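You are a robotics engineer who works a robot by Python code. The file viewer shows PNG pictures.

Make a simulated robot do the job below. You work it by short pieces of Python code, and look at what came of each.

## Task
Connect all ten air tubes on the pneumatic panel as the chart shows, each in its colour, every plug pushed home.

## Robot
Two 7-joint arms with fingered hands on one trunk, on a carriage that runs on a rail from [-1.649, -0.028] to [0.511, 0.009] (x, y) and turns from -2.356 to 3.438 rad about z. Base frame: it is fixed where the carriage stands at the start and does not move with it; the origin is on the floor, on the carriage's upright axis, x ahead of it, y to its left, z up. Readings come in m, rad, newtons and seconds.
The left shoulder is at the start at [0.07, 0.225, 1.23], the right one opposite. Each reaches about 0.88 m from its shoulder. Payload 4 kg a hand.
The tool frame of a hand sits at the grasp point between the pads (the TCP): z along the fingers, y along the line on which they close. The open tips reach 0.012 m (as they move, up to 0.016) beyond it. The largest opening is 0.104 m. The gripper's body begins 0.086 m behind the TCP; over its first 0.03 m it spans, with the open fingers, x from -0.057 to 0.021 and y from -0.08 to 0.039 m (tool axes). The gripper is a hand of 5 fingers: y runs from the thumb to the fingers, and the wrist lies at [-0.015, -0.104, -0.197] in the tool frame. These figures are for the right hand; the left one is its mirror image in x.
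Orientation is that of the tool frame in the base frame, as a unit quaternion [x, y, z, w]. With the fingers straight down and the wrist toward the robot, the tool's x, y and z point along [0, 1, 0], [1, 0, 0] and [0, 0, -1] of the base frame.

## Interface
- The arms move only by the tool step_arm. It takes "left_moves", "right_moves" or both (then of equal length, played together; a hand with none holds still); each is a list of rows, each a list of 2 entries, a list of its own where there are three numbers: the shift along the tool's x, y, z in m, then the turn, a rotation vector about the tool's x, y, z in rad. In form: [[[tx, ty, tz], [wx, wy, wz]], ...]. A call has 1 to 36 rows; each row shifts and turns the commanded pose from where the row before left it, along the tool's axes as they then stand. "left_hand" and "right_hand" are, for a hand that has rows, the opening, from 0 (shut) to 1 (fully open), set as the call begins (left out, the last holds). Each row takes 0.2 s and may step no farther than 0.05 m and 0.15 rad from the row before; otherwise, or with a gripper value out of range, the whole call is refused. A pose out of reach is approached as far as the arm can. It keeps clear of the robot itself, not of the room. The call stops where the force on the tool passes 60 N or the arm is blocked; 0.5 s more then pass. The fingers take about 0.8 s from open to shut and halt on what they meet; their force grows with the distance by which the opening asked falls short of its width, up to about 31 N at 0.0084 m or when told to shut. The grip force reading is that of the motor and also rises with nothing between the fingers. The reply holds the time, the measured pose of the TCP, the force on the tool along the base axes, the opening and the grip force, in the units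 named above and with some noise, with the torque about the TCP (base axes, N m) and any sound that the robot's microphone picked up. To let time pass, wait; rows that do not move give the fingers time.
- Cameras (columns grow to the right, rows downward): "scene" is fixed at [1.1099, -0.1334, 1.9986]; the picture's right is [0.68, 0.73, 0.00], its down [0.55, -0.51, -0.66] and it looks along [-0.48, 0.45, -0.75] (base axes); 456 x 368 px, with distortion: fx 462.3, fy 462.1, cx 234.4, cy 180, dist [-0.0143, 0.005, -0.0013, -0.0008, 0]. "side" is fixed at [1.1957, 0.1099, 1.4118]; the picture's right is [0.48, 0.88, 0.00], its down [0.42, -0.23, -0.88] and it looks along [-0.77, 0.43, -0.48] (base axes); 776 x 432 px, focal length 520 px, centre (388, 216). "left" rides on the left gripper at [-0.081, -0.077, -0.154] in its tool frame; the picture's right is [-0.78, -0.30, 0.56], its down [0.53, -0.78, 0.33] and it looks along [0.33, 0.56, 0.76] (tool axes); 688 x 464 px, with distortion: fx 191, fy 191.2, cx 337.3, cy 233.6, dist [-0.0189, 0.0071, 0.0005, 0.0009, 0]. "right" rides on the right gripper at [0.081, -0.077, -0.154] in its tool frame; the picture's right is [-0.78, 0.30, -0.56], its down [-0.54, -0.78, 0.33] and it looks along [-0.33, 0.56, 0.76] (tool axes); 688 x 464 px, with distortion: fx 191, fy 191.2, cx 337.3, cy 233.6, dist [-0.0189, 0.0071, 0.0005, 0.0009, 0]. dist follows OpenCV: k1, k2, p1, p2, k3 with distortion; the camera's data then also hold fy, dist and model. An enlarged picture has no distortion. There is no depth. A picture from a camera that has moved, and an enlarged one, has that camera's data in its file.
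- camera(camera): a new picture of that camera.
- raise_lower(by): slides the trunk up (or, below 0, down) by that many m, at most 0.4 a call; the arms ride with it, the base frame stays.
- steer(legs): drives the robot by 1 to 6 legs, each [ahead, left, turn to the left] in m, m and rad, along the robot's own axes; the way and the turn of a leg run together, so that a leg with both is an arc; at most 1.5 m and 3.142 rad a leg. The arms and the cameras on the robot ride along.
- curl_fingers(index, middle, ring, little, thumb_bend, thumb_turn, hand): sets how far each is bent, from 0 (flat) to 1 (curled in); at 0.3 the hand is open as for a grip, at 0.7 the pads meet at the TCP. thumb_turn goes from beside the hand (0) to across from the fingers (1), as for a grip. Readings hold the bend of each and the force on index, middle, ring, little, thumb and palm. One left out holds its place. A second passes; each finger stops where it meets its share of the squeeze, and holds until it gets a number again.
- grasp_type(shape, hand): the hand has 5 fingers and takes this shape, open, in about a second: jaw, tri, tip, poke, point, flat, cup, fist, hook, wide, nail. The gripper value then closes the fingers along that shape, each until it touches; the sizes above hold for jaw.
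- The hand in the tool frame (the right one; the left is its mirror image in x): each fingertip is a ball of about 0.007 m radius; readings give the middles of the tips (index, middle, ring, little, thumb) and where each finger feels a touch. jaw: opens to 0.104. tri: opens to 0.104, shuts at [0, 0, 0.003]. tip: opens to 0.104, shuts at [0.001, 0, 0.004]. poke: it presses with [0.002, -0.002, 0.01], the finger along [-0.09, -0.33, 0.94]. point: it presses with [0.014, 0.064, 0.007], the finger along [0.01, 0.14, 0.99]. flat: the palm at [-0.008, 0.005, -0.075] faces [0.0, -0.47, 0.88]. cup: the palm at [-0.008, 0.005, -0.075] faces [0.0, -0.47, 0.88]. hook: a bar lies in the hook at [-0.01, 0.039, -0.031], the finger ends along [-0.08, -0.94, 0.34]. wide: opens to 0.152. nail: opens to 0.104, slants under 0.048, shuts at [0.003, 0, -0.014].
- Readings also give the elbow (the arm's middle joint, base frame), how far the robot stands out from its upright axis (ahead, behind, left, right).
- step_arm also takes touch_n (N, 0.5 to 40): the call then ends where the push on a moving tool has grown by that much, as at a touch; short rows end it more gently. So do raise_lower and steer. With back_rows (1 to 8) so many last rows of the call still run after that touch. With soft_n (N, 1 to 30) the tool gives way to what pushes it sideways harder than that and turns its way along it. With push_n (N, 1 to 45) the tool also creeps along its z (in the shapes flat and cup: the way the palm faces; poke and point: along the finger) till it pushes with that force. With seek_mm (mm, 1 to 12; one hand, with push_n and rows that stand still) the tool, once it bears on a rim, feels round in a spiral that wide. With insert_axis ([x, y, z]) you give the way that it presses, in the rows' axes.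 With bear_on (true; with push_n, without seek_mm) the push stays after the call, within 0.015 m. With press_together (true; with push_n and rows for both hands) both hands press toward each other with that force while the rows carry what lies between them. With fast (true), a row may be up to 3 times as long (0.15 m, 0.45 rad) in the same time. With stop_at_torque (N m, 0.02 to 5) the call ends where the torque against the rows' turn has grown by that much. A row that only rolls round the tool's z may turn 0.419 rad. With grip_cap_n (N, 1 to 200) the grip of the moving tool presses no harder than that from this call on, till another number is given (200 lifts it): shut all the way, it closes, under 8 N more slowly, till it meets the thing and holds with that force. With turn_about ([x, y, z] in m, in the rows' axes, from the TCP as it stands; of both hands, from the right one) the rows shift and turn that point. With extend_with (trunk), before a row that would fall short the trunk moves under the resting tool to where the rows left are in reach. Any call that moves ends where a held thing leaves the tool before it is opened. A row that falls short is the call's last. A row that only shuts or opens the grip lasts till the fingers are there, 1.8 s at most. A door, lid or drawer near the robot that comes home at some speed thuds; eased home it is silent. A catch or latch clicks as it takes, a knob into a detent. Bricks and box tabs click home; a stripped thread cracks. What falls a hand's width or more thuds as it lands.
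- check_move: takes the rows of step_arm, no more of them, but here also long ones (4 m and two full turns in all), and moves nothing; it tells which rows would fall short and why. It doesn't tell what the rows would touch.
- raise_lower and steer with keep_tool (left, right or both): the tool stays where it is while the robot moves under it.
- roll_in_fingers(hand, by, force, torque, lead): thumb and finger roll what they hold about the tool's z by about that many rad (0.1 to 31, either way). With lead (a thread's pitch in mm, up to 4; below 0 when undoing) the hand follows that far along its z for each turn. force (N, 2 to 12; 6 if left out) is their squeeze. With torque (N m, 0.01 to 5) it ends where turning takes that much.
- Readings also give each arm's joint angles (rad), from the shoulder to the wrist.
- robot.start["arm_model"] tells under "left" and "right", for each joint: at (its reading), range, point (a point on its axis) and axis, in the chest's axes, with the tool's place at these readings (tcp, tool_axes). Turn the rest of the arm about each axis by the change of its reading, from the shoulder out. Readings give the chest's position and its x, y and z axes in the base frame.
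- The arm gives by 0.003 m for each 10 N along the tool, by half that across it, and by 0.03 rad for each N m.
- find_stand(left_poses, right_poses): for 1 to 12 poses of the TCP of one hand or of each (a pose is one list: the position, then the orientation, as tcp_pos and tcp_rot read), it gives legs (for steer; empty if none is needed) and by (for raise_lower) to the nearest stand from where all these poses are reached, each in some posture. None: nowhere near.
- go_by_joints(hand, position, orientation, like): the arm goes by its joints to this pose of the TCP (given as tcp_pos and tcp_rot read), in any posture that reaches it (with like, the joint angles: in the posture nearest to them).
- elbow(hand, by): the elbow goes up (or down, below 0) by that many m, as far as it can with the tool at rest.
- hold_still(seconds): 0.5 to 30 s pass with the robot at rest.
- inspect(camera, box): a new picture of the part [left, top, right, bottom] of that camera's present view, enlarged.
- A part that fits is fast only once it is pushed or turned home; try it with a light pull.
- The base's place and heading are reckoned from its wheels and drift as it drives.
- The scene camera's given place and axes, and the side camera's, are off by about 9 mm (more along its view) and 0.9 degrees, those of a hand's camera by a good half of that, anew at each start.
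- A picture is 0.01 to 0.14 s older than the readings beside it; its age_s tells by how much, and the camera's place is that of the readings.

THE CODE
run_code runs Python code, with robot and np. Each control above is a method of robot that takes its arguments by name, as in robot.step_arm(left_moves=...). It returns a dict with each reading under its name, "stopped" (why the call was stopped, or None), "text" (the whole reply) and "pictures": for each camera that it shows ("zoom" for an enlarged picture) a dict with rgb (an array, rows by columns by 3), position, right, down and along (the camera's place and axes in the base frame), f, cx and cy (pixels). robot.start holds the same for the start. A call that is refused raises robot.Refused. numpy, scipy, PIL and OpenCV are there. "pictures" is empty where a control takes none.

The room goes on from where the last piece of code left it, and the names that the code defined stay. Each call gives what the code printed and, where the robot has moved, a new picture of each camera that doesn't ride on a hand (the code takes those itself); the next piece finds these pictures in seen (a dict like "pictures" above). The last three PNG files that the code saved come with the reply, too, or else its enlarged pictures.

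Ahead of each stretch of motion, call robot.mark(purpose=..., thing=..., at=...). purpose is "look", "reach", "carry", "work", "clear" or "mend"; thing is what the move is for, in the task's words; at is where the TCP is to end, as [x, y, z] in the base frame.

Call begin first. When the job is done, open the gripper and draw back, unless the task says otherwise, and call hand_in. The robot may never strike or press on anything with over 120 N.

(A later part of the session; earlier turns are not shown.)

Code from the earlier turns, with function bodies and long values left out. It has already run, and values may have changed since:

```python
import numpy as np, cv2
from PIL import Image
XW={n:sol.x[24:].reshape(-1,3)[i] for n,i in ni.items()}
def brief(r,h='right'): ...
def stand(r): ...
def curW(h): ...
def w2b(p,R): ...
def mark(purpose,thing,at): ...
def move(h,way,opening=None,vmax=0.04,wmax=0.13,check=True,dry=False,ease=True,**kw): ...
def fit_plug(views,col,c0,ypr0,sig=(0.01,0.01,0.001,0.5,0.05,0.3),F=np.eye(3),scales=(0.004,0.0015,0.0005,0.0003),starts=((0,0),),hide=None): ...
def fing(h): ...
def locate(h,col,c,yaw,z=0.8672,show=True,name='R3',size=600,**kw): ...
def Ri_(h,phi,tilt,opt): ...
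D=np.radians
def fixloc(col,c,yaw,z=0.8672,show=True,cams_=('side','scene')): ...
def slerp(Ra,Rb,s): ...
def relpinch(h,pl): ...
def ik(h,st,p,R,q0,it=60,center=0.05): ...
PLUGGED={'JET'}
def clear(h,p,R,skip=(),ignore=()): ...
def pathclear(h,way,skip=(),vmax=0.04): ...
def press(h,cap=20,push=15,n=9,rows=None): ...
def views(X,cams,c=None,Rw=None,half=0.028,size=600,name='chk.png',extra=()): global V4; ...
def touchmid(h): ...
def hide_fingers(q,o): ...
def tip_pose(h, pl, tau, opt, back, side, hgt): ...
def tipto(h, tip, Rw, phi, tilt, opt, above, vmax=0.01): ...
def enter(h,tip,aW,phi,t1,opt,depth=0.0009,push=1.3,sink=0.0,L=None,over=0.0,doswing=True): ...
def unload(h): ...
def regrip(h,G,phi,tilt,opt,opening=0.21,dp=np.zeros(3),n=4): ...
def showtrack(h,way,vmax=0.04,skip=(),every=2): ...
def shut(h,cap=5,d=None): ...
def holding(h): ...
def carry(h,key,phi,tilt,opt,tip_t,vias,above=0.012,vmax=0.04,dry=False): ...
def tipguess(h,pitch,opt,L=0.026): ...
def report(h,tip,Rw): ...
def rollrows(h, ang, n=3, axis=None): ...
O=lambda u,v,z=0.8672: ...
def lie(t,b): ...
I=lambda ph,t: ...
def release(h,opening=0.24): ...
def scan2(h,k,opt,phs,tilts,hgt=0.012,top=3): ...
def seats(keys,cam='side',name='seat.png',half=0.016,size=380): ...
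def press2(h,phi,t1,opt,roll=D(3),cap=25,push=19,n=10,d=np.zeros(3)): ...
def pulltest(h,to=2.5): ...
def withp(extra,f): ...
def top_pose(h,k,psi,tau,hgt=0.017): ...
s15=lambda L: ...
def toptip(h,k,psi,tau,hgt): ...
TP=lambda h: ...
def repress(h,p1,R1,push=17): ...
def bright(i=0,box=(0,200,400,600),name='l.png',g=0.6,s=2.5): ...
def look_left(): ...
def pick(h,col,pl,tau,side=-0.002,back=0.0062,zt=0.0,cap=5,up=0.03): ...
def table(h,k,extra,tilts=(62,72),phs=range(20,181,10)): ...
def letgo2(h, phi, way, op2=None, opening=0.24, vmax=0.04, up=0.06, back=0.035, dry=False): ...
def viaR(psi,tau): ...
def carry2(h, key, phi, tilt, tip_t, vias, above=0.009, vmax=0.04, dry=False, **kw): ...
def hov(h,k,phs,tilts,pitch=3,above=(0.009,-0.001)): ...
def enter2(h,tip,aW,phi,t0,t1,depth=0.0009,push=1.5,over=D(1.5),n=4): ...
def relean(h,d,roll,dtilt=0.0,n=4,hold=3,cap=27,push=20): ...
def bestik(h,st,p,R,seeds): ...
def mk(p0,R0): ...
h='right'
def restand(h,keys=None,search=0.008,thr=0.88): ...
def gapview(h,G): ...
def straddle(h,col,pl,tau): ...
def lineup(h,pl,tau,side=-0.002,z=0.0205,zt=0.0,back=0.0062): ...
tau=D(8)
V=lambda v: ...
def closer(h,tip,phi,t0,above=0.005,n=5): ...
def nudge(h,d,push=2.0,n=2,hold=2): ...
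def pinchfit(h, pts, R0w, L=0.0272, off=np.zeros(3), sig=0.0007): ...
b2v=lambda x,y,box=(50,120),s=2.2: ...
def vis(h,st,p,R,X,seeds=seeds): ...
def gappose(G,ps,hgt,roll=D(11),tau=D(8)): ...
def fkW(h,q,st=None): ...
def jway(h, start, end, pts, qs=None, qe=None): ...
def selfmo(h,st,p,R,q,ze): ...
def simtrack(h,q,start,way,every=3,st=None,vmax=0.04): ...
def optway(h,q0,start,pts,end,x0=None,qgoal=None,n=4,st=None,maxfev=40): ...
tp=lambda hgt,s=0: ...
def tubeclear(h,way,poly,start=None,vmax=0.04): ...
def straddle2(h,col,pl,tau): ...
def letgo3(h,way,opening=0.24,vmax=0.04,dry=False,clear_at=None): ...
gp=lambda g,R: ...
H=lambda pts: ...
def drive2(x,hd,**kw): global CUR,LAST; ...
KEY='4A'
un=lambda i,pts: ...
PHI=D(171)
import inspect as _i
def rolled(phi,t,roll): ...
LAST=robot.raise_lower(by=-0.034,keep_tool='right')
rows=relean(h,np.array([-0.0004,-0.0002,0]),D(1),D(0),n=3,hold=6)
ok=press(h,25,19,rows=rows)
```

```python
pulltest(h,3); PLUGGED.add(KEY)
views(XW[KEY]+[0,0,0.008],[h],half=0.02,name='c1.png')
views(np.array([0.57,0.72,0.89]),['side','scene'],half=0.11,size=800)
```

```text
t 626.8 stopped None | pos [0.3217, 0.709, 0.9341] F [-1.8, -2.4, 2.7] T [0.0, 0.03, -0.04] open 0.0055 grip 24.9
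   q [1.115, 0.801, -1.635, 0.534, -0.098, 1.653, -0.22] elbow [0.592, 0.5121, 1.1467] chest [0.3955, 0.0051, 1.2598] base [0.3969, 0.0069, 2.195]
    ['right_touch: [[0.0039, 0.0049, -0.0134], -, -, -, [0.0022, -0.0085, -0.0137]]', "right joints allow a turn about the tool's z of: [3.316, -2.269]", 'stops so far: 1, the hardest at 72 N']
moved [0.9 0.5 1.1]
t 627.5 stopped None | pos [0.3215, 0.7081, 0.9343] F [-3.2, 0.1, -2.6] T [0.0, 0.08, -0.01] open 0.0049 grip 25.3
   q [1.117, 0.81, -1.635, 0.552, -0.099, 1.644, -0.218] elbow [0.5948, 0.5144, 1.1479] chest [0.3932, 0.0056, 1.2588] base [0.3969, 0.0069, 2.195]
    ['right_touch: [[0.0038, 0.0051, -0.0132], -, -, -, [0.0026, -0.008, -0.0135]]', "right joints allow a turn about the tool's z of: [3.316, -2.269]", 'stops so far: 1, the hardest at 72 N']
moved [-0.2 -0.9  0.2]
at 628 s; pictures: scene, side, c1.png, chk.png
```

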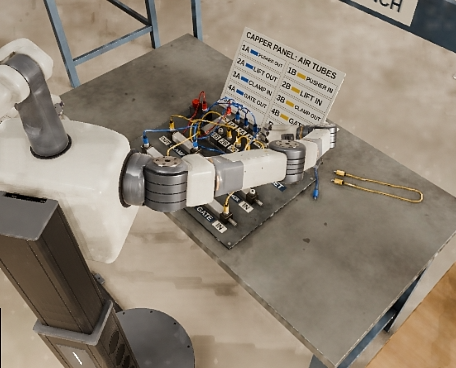

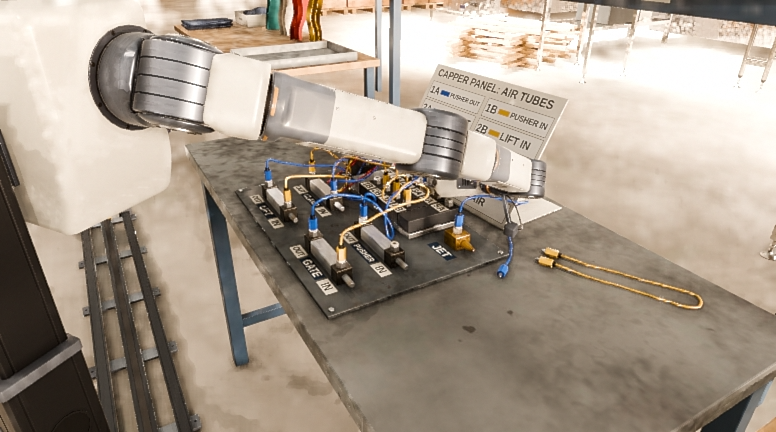

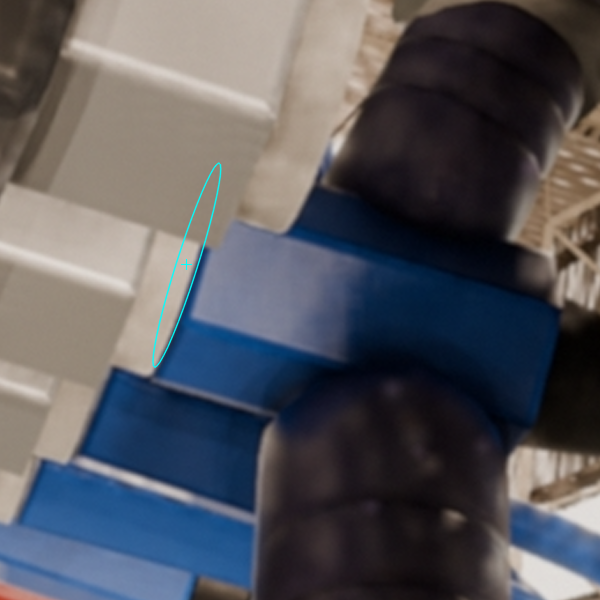

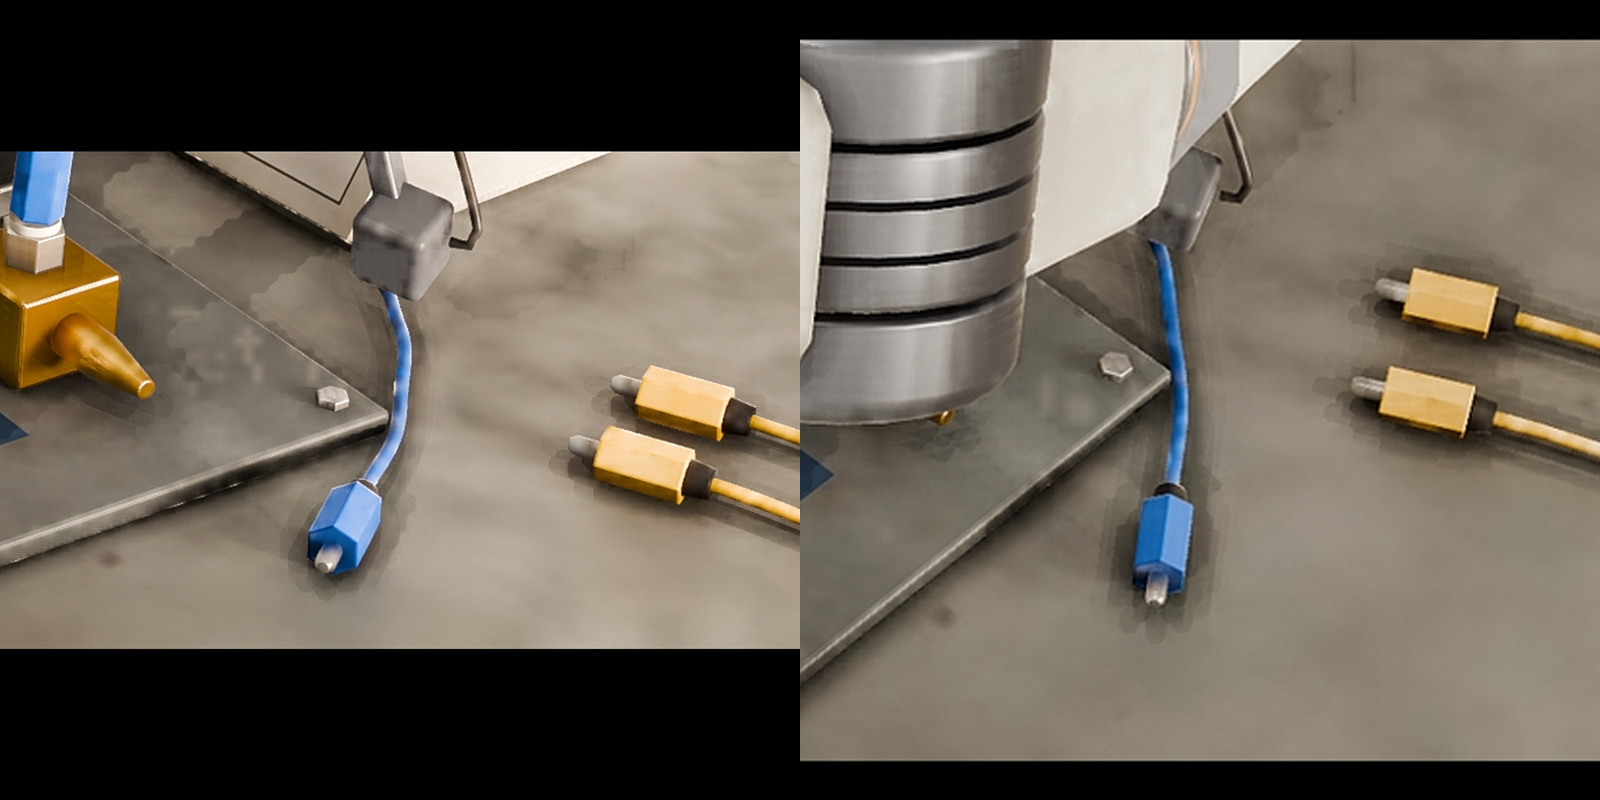

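```python
pl=fixloc('blue',np.array([0.587,0.691,0.8672]),D(310)) if 'blue' in _i.getsource(fit_plug) or True else None
views(np.array([0.49,0.75,0.95]),['side','scene'],half=0.07,size=800,name='c1.png')
im=robot.camera(camera=h)['pictures'][h]['rgb']; Image.fromarray(cv2.resize(im,None,fx=1.8,fy=1.8,interpolation=cv2.INTER_CUBIC)).save('c2.png')
```

```text
plug [ 0.5863  0.6898  0.8672  5.3518 -0.0027  0.0071] yaw 306.6 err 0.00057
at 628 s; pictures: chk.png, c1.png, c2.png
```

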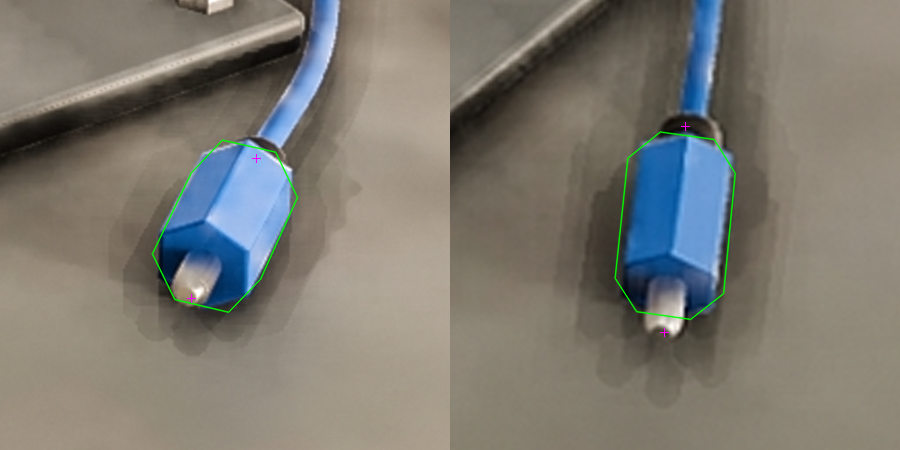

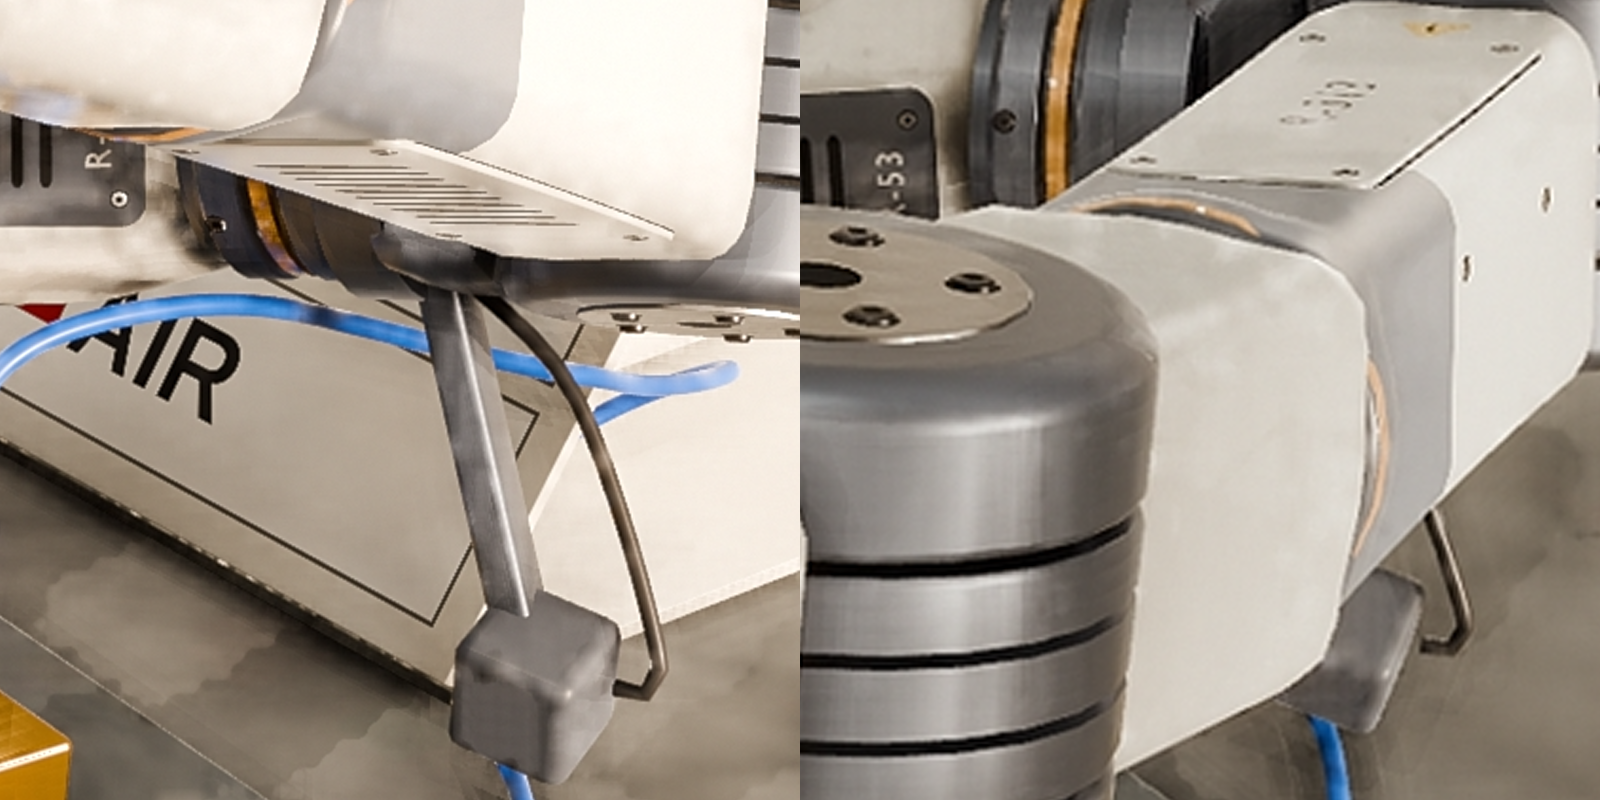

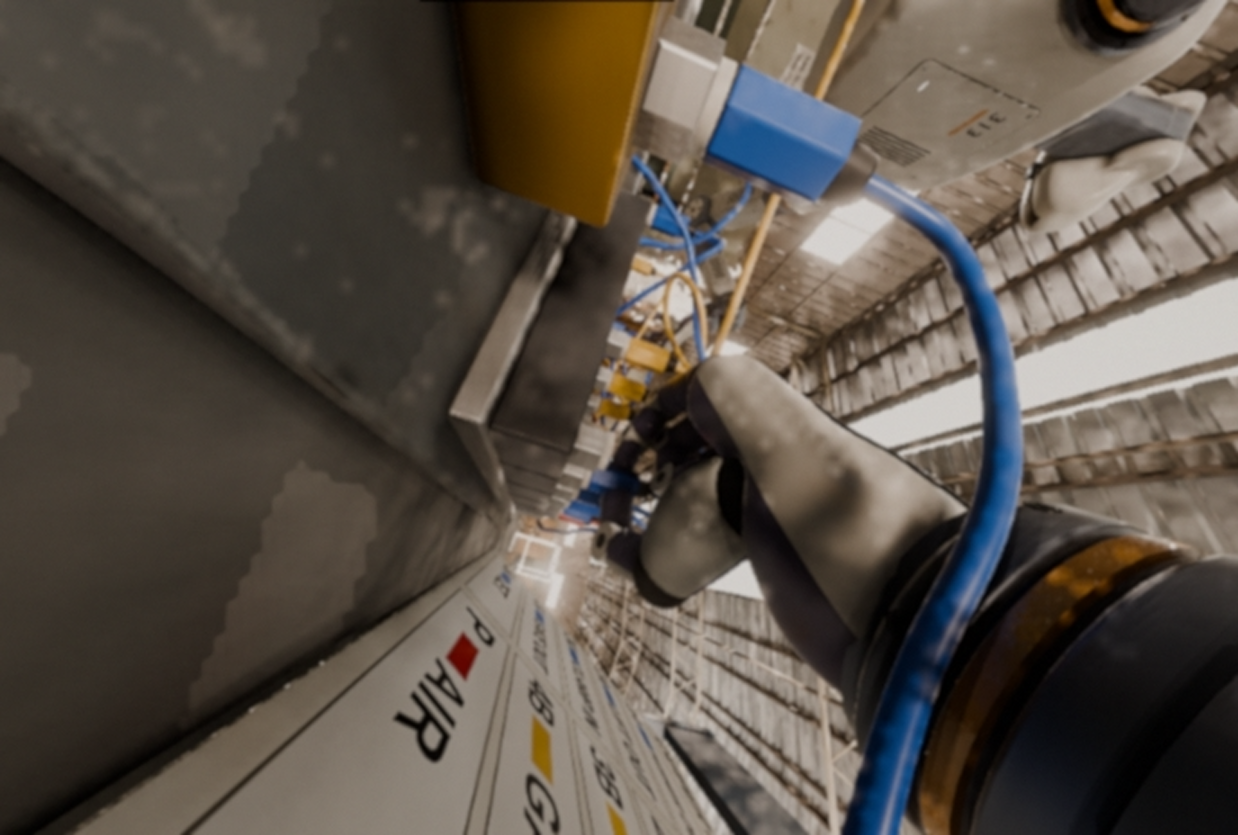

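```python
NEXT='blue tube, loose plug (for 5A)'; pl=np.r_[pl[:2],0.8678,pl[3:]]
p0,R0=curW(h); end=tip_pose(h,pl,tau,1,0.0065,-0.001,0.028); print(end[0],np.degrees(tau))
b=np.array([np.cos(PHI),np.sin(PHI),0])
way=[(p0-0.014*b+[0,0,0.012],R0),(p0-0.045*b+[0,0,0.06],slerp(R0,end[1],0.06)),(np.array([0.47,0.69,1.04]),slerp(R0,end[1],0.45)),(np.array([0.565,0.693,0.98]),slerp(R0,end[1],0.9)),(end[0]+[0,0,0.02],end[1]),end]
letgo3(h,way,dry=True)
```

```text
[0.5832 0.6949 0.8732] 8.0
path clear (0.0176, 'i_dip', 'panel', 16)
17 rows; check: every row is in reach
right fingertips at the last pose, as now bent (base frame): [[0.58, 0.688, 0.889], [0.578, 0.709, 0.933], [0.569, 0.725, 0.938], [0.562, 0.736, 0.941], [0.595, 0.704, 0.891]]
0 [0.332 0.705 0.944] (0.0236, 't_tip', 'p5A') [ 1.11  0.86 -1.58  0.61 -0.14  1.64 -0.2 ] 0.0 0.37 [0.61 0.51 1.15]
2 [0.369 0.7   0.998] (0.0663, 'i_dip', 'p4B') [ 1.18  1.08 -1.52  0.92 -0.23  1.53  0.02] 0.0 0.47 [0.67 0.5  1.19]
4 [0.414 0.694 1.025] (0.0859, 'i_tip', 'pJET') [ 1.25  1.24 -1.5   1.09 -0.37  1.48  0.34] 0.0 0.53 [0.72 0.48 1.22]
6 [0.458 0.69  1.039] (0.0932, 'i_tip', 'pJET') [ 1.3   1.32 -1.46  1.15 -0.52  1.51  0.63] 0.0 0.5 [0.74 0.46 1.23]
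8 [0.498 0.69  1.035] (0.0959, 'i_tip', 'pJET') [ 1.32  1.35 -1.43  1.14 -0.66  1.57  0.86] 0.0 0.44 [0.75 0.46 1.24]
10 [0.535 0.691 1.014] (0.092, 'i_dip', 'pJET') [ 1.31  1.33 -1.43  1.07 -0.79  1.63  1.03] 0.0 0.37 [0.74 0.46 1.24]
12 [0.564 0.693 0.982] (0.0815, 'm_pip', 'pJET') [ 1.29  1.27 -1.46  0.97 -0.9   1.68  1.16] 0.0 0.33 [0.73 0.47 1.23]
14 [0.582 0.695 0.912] (0.05, 'i_dip', 'jet') [ 1.18  1.16 -1.49  0.79 -0.93  1.65  1.13] 0.0 0.36 [0.7  0.49 1.2 ]
16 [0.583 0.695 0.873] (0.0176, 'i_dip', 'panel') [ 1.1   1.08 -1.48  0.67 -0.93  1.63  1.07] 0.0 0.38 [0.68 0.49 1.18]
at 628 s; pictures: scene, side
```

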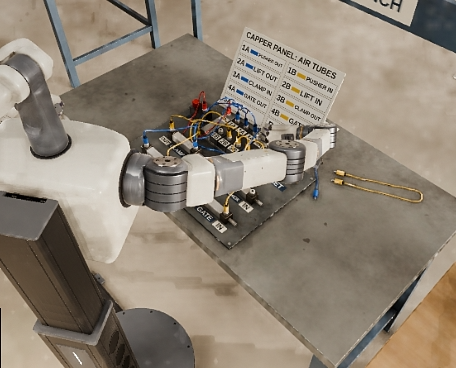

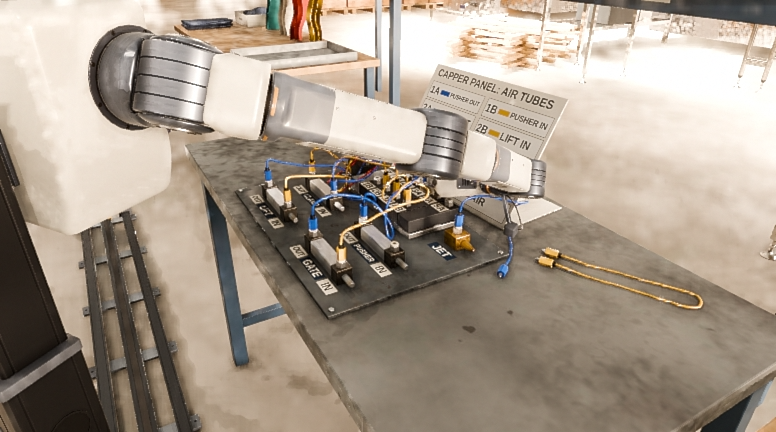

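```python
way=[(p0-0.018*b+[0,0,0.012],R0),(p0-0.055*b+[0,0,0.06],slerp(R0,end[1],0.07)),(np.array([0.47,0.69,1.035]),slerp(R0,end[1],0.45)),(np.array([0.565,0.693,0.975]),slerp(R0,end[1],0.9)),(end[0]+[0,0,0.02],end[1]),end]
letgo3(h,way); fing(h)
pl=locate(h,'blue',pl[:3],pl[3],hide=hide_fingers); relpinch(h,pl)
seats(['3A','4A','4B','JET'],name='seat.png')
```

```text
path clear (0.0176, 'i_dip', 'panel', 16)
17 rows; check: every row is in reach
right fingertips at the last pose, as now bent (base frame): [[0.579, 0.688, 0.889], [0.578, 0.709, 0.933], [0.569, 0.725, 0.938], [0.562, 0.735, 0.941], [0.595, 0.704, 0.891]]
t 629.2 stopped None | pos [0.3225, 0.7082, 0.9359] F [1.4, 0.5, -0.5] T [0.02, 0.02, 0.01] open 0.0246 grip 0.1
   q [1.115, 0.812, -1.634, 0.555, -0.099, 1.644, -0.218] elbow [0.5948, 0.5144, 1.1479] chest [0.3937, 0.0068, 1.2597] base [0.3969, 0.0069, 2.195]
    ["right joints allow a turn about the tool's z of: [3.316, -2.269]", 'stops so far: 1, the hardest at 72 N']
t 633.2 stopped None | pos [0.5833, 0.6962, 0.8731] F [-0.4, -0.6, -0.7] T [-0.01, -0.04, 0.02] open 0.0245 grip 0.0
   q [1.262, 1.065, -1.868, 0.663, -0.689, 1.557, 1.012] elbow [0.6685, 0.5034, 1.2025] chest [0.395, 0.0076, 1.2612] base [0.3969, 0.0069, 2.195]
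    ["right joints allow a turn about the tool's z of: [1.396, -4.538]", 'stops so far: 1, the hardest at 72 N']
   tips [0.003, 0.0203, -0.0137] [0.0018, -0.0198, -0.0149] ff [0.0, 0.0, 0.1, 0.0, 0.1, 0.1] tipsW [[0.5662, 0.6829, 0.8872], [0.5975, 0.708, 0.888]]
plug [ 0.5869  0.6887  0.8672  5.3598  0.0004 -0.0536] yaw 307.1 err 0.00029
pinch rel. to plug (mm): along -8.5 side 0.1 up 20.4
at 633 s; pictures: scene, side, chk.png, seat.png
```

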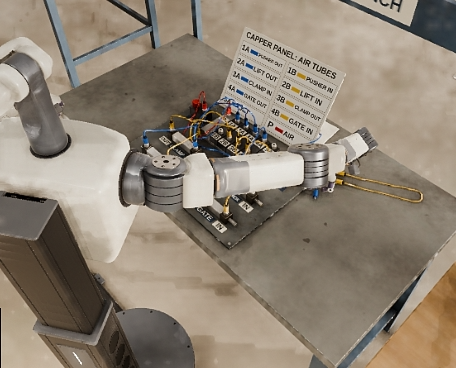

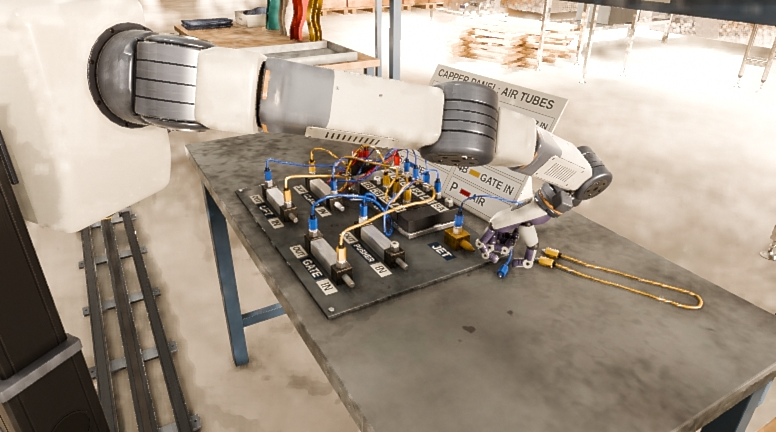

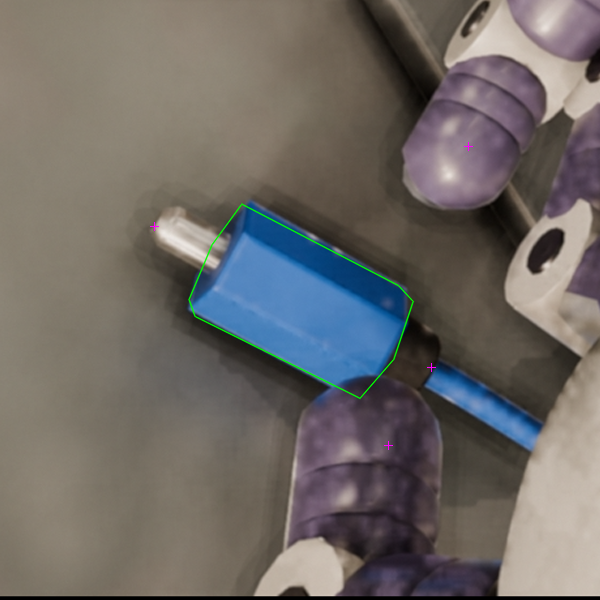

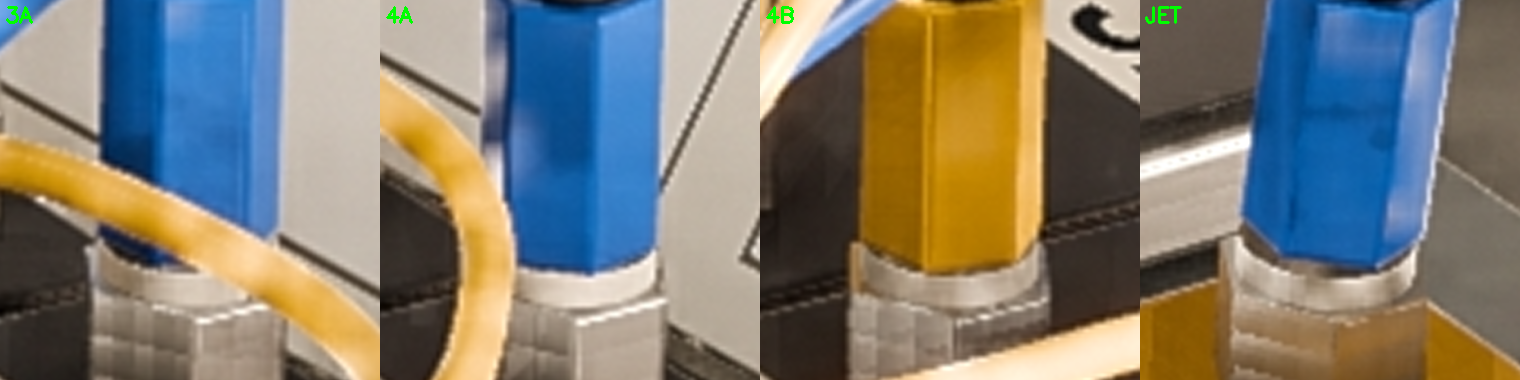

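```python
pick(h,'blue',pl,tau,side=-0.001)
```

```text
t 635.2 stopped stopped in row 7 (right hand): the force on the tool changed by as much as was asked; the commanded pose now lies on the row's line, as far along as the tool got | pos [0.5876, 0.6927, 0.8521] F [-0.4, 0.9, 1.5] T [0.0, -0.02, 0.03] open 0.0244 grip 0.0
   q [1.21, 1.04, -1.857, 0.616, -0.67, 1.545, 0.976] elbow [0.6626, 0.5019, 1.1882] chest [0.3948, 0.0073, 1.2611] base [0.3969, 0.0069, 2.195]
    ['right_touch: [-, -, -, -, [-0.002, -0.0221, -0.0071]]', "right joints allow a turn about the tool's z of: [1.396, -0.524]", 'stops so far: 1, the hardest at 72 N', "stopped in row 7 (right hand): the force on the tool changed by as much as was asked; the commanded pose now lies on the row's line, as far along as the tool got"]
   tips [0.003, 0.0203, -0.0137] [0.0031, -0.0197, -0.015] ff [0.0, 0.1, 0.0, 0.0, 1.0, 0.1] tipsW [[0.5705, 0.6794, 0.8661], [0.6025, 0.7033, 0.8674]]
plug [ 0.5866  0.6881  0.8672  5.3947  0.0001 -0.0496] yaw 309.1 err 0.0004
pinch rel. to plug (mm): along -2.7 side -1.8 up -0.5
t 636.8 stopped None | pos [0.5831, 0.6948, 0.8521] F [-1.2, 0.3, 1.3] T [-0.01, 0.01, 0.0] open 0.0086 grip 4.9
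   q [1.206, 1.026, -1.855, 0.593, -0.668, 1.553, 0.97] elbow [0.6598, 0.5044, 1.1841] chest [0.3947, 0.0074, 1.2612] base [0.3969, 0.0069, 2.195]
    ['right_touch: [[0.0026, 0.0063, -0.013], -, -, -, [0.0031, -0.008, -0.0151]]', "right joints allow a turn about the tool's z of: [1.396, -0.349]", 'stops so far: 1, the hardest at 72 N']
   tips [0.0041, 0.0106, -0.0134] [0.0034, -0.0147, -0.0146] ff [6.8, 0.0, 0.0, 0.1, 4.9, 0.0] tipsW [[0.5744, 0.6864, 0.8659], [0.5942, 0.7022, 0.867]]
t 638.0 stopped None | pos [0.5845, 0.6933, 0.8811] F [0.6, -0.1, -0.1] T [0.04, -0.02, -0.02] open 0.0085 grip 4.7
   q [1.283, 1.094, -1.855, 0.71, -0.712, 1.557, 1.037] elbow [0.6779, 0.4989, 1.2073] chest [0.3949, 0.0074, 1.2611] base [0.3969, 0.0069, 2.195]
    ['right_touch: [[0.0032, 0.0058, -0.0135], -, -, -, [0.0028, -0.0084, -0.0154]]', "right joints allow a turn about the tool's z of: [1.396, -4.538]", 'stops so far: 1, the hardest at 72 N']
   tips [0.0027, 0.0094, -0.0131] [0.0034, -0.0147, -0.0146] ff [5.1, 0.1, 0.0, 0.0, 5.2, 0.0] tipsW [[0.576, 0.6867, 0.8945], [0.5956, 0.7007, 0.896]]
holding True
at 638 s; pictures: scene, side, chk.png
```

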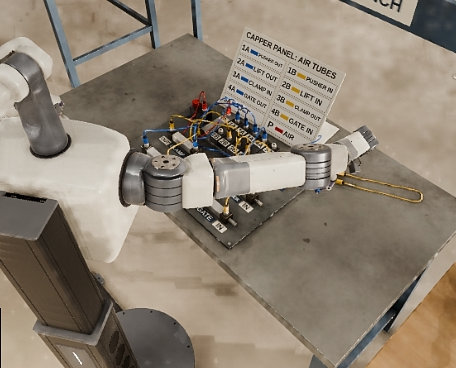

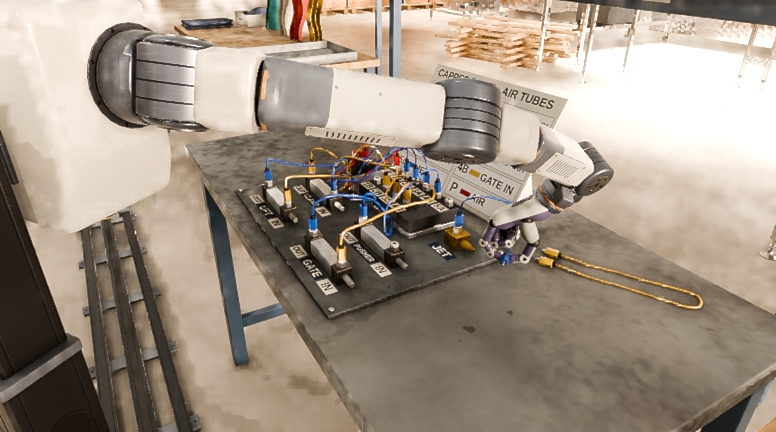

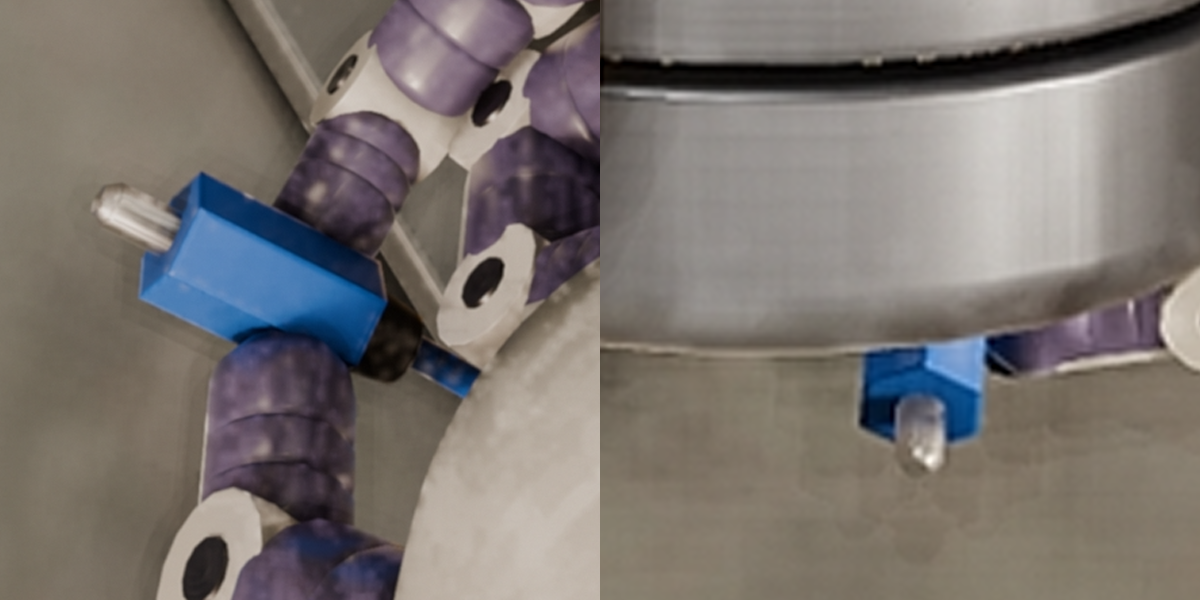

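```python
KEY='5A'; CARRY='blue tube plug to port 5A'
st=stand(LAST); gt=touchmid(h)
for ph in range(100,186,5):
    out=[]
    for t,ro in ((64,0),(71,0),(71,5)):
        R=rolled(D(ph),D(t),D(ro)); p=XW[KEY]+[0,0,0.0135]-R@gt
        q,e,m,_=ik(h,st,*w2b(p,R),np.array([1.1,0.8,-1.63,0.53,-0.1,1.65,-0.22]),it=60,center=0.03)
        out.append((clear(h,p,R,skip=(KEY,)),round(e,3),round(m,2),round(q[3],2)))
    print(ph,*out)
```

```text
100 ((0.0048, 'm_pip', 'p4A'), np.float64(0.0), np.float64(0.71), np.float64(1.8)) ((0.0035, 'cam', 'PUSHER'), np.float64(0.0), np.float64(0.72), np.float64(1.79)) ((0.0008, 'cam', 'PUSHER'), np.float64(0.0), np.float64(0.75), np.float64(1.77))
105 ((0.0067, 'i_dip', 'p4A'), np.float64(0.0), np.float64(0.75), np.float64(1.76)) ((0.0067, 'i_dip', 'p4A'), np.float64(0.0), np.float64(0.76), np.float64(1.75)) ((0.0068, 'i_dip', 'p4A'), np.float64(0.0), np.float64(0.79), np.float64(1.73))
110 ((0.0083, 'i_dip', 'p4A'), np.float64(0.0), np.float64(0.8), np.float64(1.71)) ((0.0084, 'i_dip', 'p4A'), np.float64(0.0), np.float64(0.81), np.float64(1.71)) ((0.0085, 'i_dip', 'p4A'), np.float64(0.0), np.float64(0.83), np.float64(1.68))
115 ((0.0101, 'i_dip', 'p4A'), np.float64(0.0), np.float64(0.85), np.float64(1.66)) ((0.0102, 'i_dip', 'p4A'), np.float64(0.0), np.float64(0.86), np.float64(1.66)) ((0.0093, 'flange', 'pJET'), np.float64(0.0), np.float64(0.89), np.float64(1.63))
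120 ((0.012, 'i_dip', 'p4A'), np.float64(0.0), np.float64(0.9), np.float64(1.61)) ((0.0077, 't_base', 'pJET'), np.float64(0.0), np.float64(0.91), np.float64(1.6)) ((0.0044, 't_base', 'pJET'), np.float64(0.0), np.float64(0.95), np.float64(1.57))
125 ((0.0103, 't_base', 'pJET'), np.float64(0.0), np.float64(0.97), np.float64(1.55)) ((0.0023, 't_base', 'pJET'), np.float64(0.0), np.float64(0.97), np.float64(1.54)) ((-0.0011, 't_base', 'pJET'), np.float64(0.0), np.float64(1.01), np.float64(1.5))
130 ((0.0079, 't_base', 'pJET'), np.float64(0.0), np.float64(1.03), np.float64(1.48)) ((-0.0015, 't_base', 'pJET'), np.float64(0.0), np.float64(1.04), np.float64(1.47)) ((-0.0048, 't_base', 'pJET'), np.float64(0.0), np.float64(1.08), np.float64(1.43))
135 ((0.007, 't_base', 'pJET'), np.float64(0.0), np.float64(1.1), np.float64(1.41)) ((-0.0032, 't_base', 'pJET'), np.float64(0.0), np.float64(1.12), np.float64(1.4)) ((-0.0059, 't_base', 'pJET'), np.float64(0.0), np.float64(1.16), np.float64(1.35))
140 ((0.0078, 't_base', 'pJET'), np.float64(0.0), np.float64(1.18), np.float64(1.33)) ((-0.0025, 't_base', 'pJET'), np.float64(0.0), np.float64(1.19), np.float64(1.32)) ((-0.0043, 't_base', 'pJET'), np.float64(0.0), np.float64(1.12), np.float64(1.27))
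145 ((0.0102, 't_base', 'pJET'), np.float64(0.0), np.float64(1.1), np.float64(1.25)) ((0.0006, 't_base', 'pJET'), np.float64(0.0), np.float64(1.07), np.float64(1.23)) ((-0.0002, 't_base', 'pJET'), np.float64(0.0), np.float64(1.0), np.float64(1.18))
150 ((0.014, 't_base', 'pJET'), np.float64(0.0), np.float64(0.97), np.float64(1.17)) ((0.0054, 't_base', 'pJET'), np.float64(0.0), np.float64(0.94), np.float64(1.14)) ((0.0055, 't_base', 'pJET'), np.float64(0.0), np.float64(0.87), np.float64(1.08))
155 ((0.0188, 't_base', 'pJET'), np.float64(0.0), np.float64(0.84), np.float64(1.07)) ((0.0115, 't_base', 'pJET'), np.float64(0.0), np.float64(0.81), np.float64(1.04)) ((0.0121, 't_base', 'pJET'), np.float64(0.0), np.float64(0.74), np.float64(0.98))
160 ((0.0191, 'i_dip', 'manifold'), np.float64(0.0), np.float64(0.72), np.float64(0.97)) ((0.0181, 't_base', 'pJET'), np.float64(0.0), np.float64(0.68), np.float64(0.93)) ((0.0121, 'cam', 'panel'), np.float64(0.0), np.float64(0.6), np.float64(0.86))
165 ((0.0191, 'i_dip', 'manifold'), np.float64(0.0), np.float64(0.59), np.float64(0.86)) ((0.0185, 'i_dip', 'manifold'), np.float64(0.0), np.float64(0.54), np.float64(0.81)) ((0.0118, 'cam', 'panel'), np.float64(0.0), np.float64(0.46), np.float64(0.72))
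170 ((0.0191, 'i_dip', 'manifold'), np.float64(0.0), np.float64(0.45), np.float64(0.73)) ((0.0181, 'i_mcp', 'pJET'), np.float64(0.0), np.float64(0.4), np.float64(0.66)) ((0.0159, 'cam', 'panel'), np.float64(0.0), np.float64(0.3), np.float64(0.55))
175 ((0.0191, 'i_dip', 'manifold'), np.float64(0.0), np.float64(0.31), np.float64(0.57)) ((0.0163, 'i_mcp', 'pJET'), np.float64(0.0), np.float64(0.23), np.float64(0.47)) ((0.017, 'i_mcp', 'pJET'), np.float64(0.0), np.float64(0.07), np.float64(0.21))
180 ((0.0191, 'i_dip', 'manifold'), np.float64(0.0), np.float64(0.13), np.float64(0.33)) ((0.0159, 'i_mcp', 'pJET'), np.float64(0.008), np.float64(0.0), np.float64(0.06)) ((0.017, 'i_mcp', 'pJET'), np.float64(0.011), np.float64(0.0), np.float64(0.15))
185 ((0.0191, 'i_dip', 'manifold'), np.float64(0.007), np.float64(0.0), np.float64(0.14)) ((0.0171, 'i_mcp', 'pJET'), np.float64(0.014), np.float64(0.0), np.float64(0.17)) ((0.0185, 'i_mcp', 'pJET'), np.float64(0.022), np.float64(0.0), np.float64(0.22))
at 638 s; pictures: none, as the robot has not moved
```

```python
PHI=D(167)
way=[V((0.57,0.675,0.97,310,2)),V((0.52,0.67,1.045,324,-20)),V((0.47,0.685,1.06,334,-38))]
print(pathclear(h,way)); showtrack(h,way,0.035,every=3)
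R1=Ri_(h,PHI,D(64),1); mark('carry',CARRY,XW[KEY]+[0,0,0.009]-R1@tipguess(h,3,1))
move(h,way,vmax=0.035,opening=0,grip_cap_n=8); fing(h); print(holding(h))
views(np.array([0.46,0.73,0.98]),['side','scene'],half=0.13,size=800,name='c1.png')
im=robot.camera(camera=h)['pictures'][h]['rgb']; Image.fromarray(cv2.resize(im,None,fx=1.6,fy=1.6,interpolation=cv2.INTER_CUBIC)).save('c2.png')
```

```text
(0.0366, 'm_pip', 'jet', 0)
0 [0.582 0.689 0.896] (0.0353, 'm_pip', 'jet') [ 1.3   1.16 -1.8   0.82 -0.77  1.55  1.08] 0.0 0.46 [0.7  0.49 1.22]
3 [0.566 0.674 0.983] (0.0795, 'r_pip', 'pJET') [ 1.39  1.36 -1.61  1.17 -0.9   1.57  1.2 ] 0.0 0.44 [0.75 0.46 1.24]
6 [0.522 0.67  1.044] (0.1113, 'i_tip', 'pJET') [ 1.38  1.45 -1.43  1.37 -0.86  1.52  1.03] 0.0 0.49 [0.77 0.44 1.25]
9 [0.476 0.683 1.06 ] (0.1131, 'i_tip', 'pJET') [ 1.28  1.42 -1.33  1.35 -0.73  1.45  0.72] 0.0 0.56 [0.77 0.45 1.25]
10 [0.47  0.685 1.06 ] (0.1127, 'i_tip', 'pJET') [ 1.26  1.41 -1.31  1.34 -0.72  1.44  0.69] 0.0 0.56 [0.76 0.45 1.24]
t 640.7 stopped None | pos [0.4716, 0.6876, 1.0589] F [0.4, 0.1, -0.2] T [-0.01, 0.02, 0.01] open 0.0072 grip 7.6
   q [1.524, 1.41, -1.625, 1.33, -0.665, 1.422, 0.651] elbow [0.7647, 0.4481, 1.2581] chest [0.3949, 0.0075, 1.2611] base [0.3969, 0.0069, 2.195]
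    ['right_touch: [[0.0023, 0.0044, -0.0139], -, -, -, [0.0028, -0.0084, -0.0149]]', "right joints allow a turn about the tool's z of: [4.712, -4.712]", 'stops so far: 1, the hardest at 72 N']
   tips [0.0027, 0.0094, -0.0131] [0.0034, -0.0147, -0.0146] ff [7.3, 0.1, 0.0, 0.0, 7.3, 0.1] tipsW [[0.4751, 0.6741, 1.0676], [0.4869, 0.6951, 1.0685]]
True
at 641 s; pictures: scene, side, c1.png, c2.png
```

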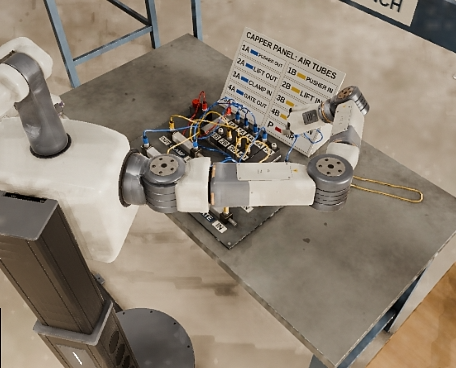

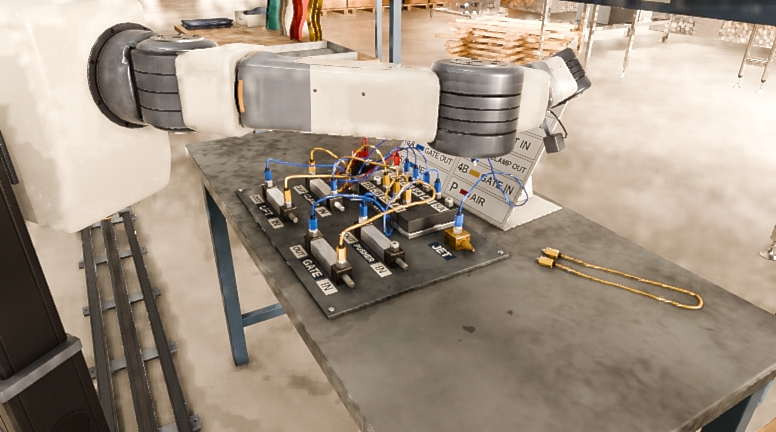

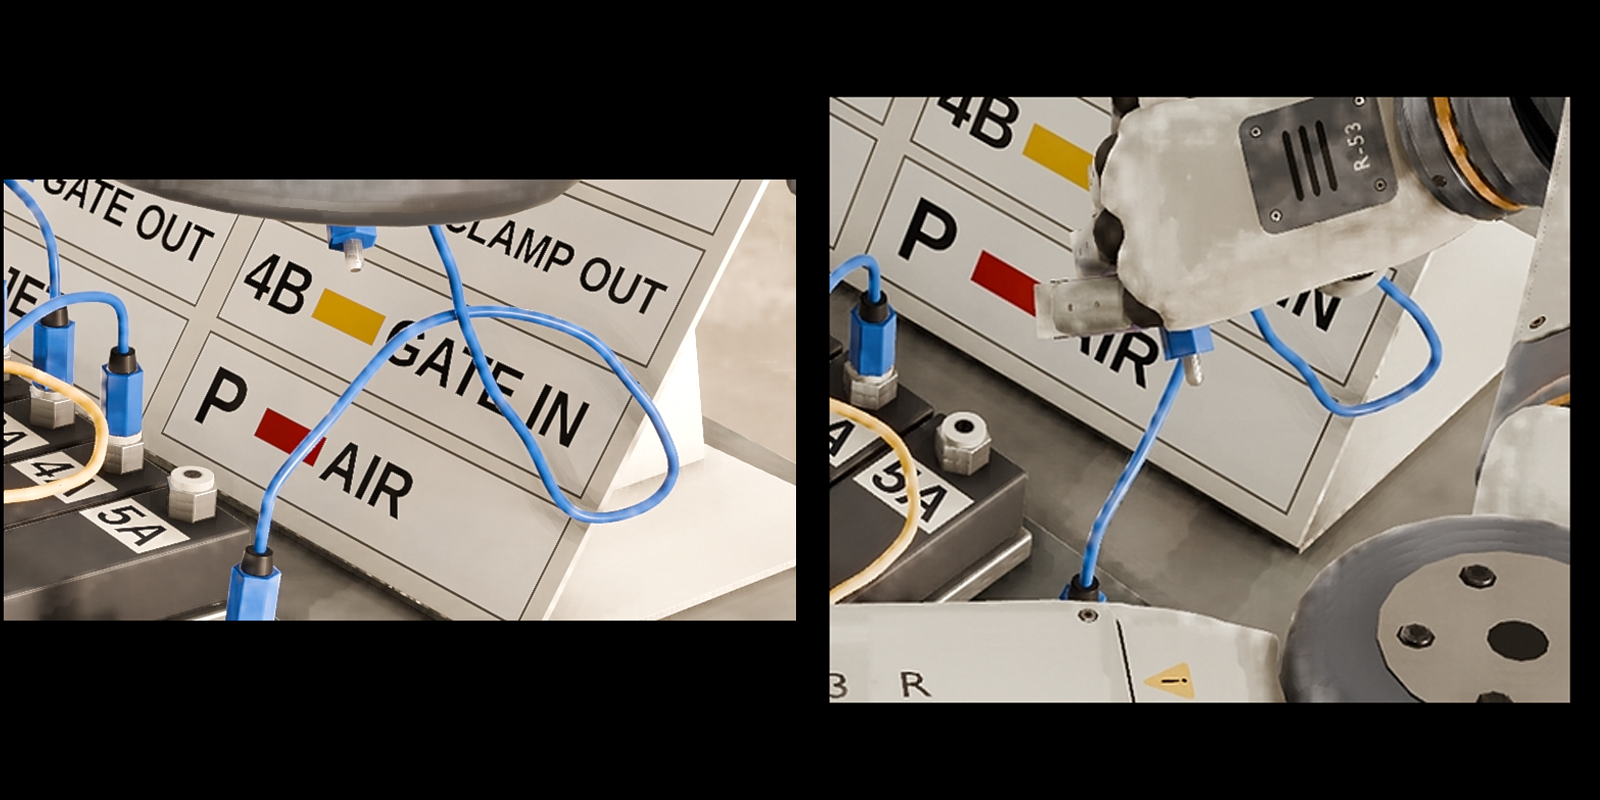

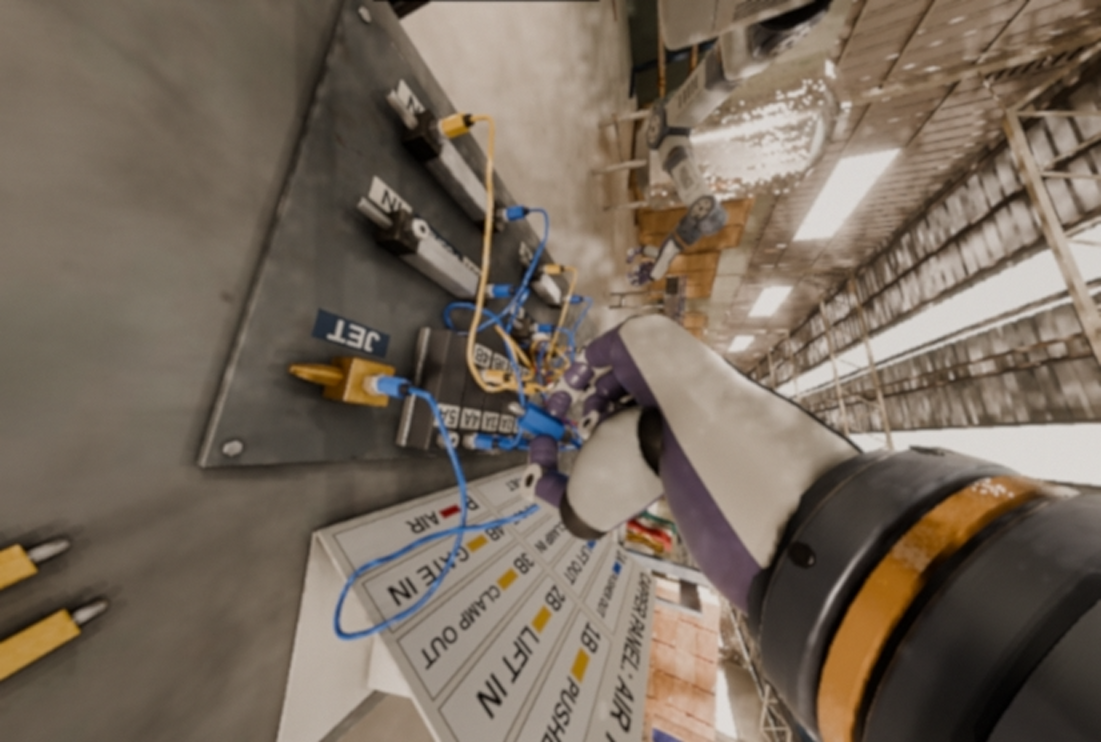

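```python
carry2(h,KEY,PHI,D(64),tipguess(h,0,1),[(0.405,0.705,1.02,343,-55)],vmax=0.03,above=0.010)
views(XW[KEY]+[0,0,0.012],[h,'side','scene'],half=0.026)
bright(0,box=(50,120,600,520),s=2.2,g=0.7)
```

```text
path clear (0.0174, 'i_tip', 'p4A', 7)
t 642.9 stopped None | pos [0.3546, 0.7124, 0.9536] F [0.4, -0.2, 0.3] T [-0.02, 0.0, -0.01] open 0.0072 grip 7.9
   q [1.173, 1.016, -1.616, 0.864, -0.234, 1.435, -0.126] elbow [0.6568, 0.5046, 1.1885] chest [0.3947, 0.0077, 1.2613] base [0.3969, 0.0069, 2.195]
    ['right_touch: [[0.0034, 0.0052, -0.0138], -, -, -, [0.0033, -0.0089, -0.0143]]', "right joints allow a turn about the tool's z of: [3.316, -2.618]", 'stops so far: 1, the hardest at 72 N']
   tips [0.0027, 0.0094, -0.0131] [0.0034, -0.0147, -0.0146] ff [7.4, 0.1, 0.0, 0.1, 7.2, 0.0] tipsW [[0.3636, 0.6994, 0.9568], [0.3706, 0.7226, 0.9568]]
holding True
at 643 s; pictures: scene, side, chk.png, l.png
```

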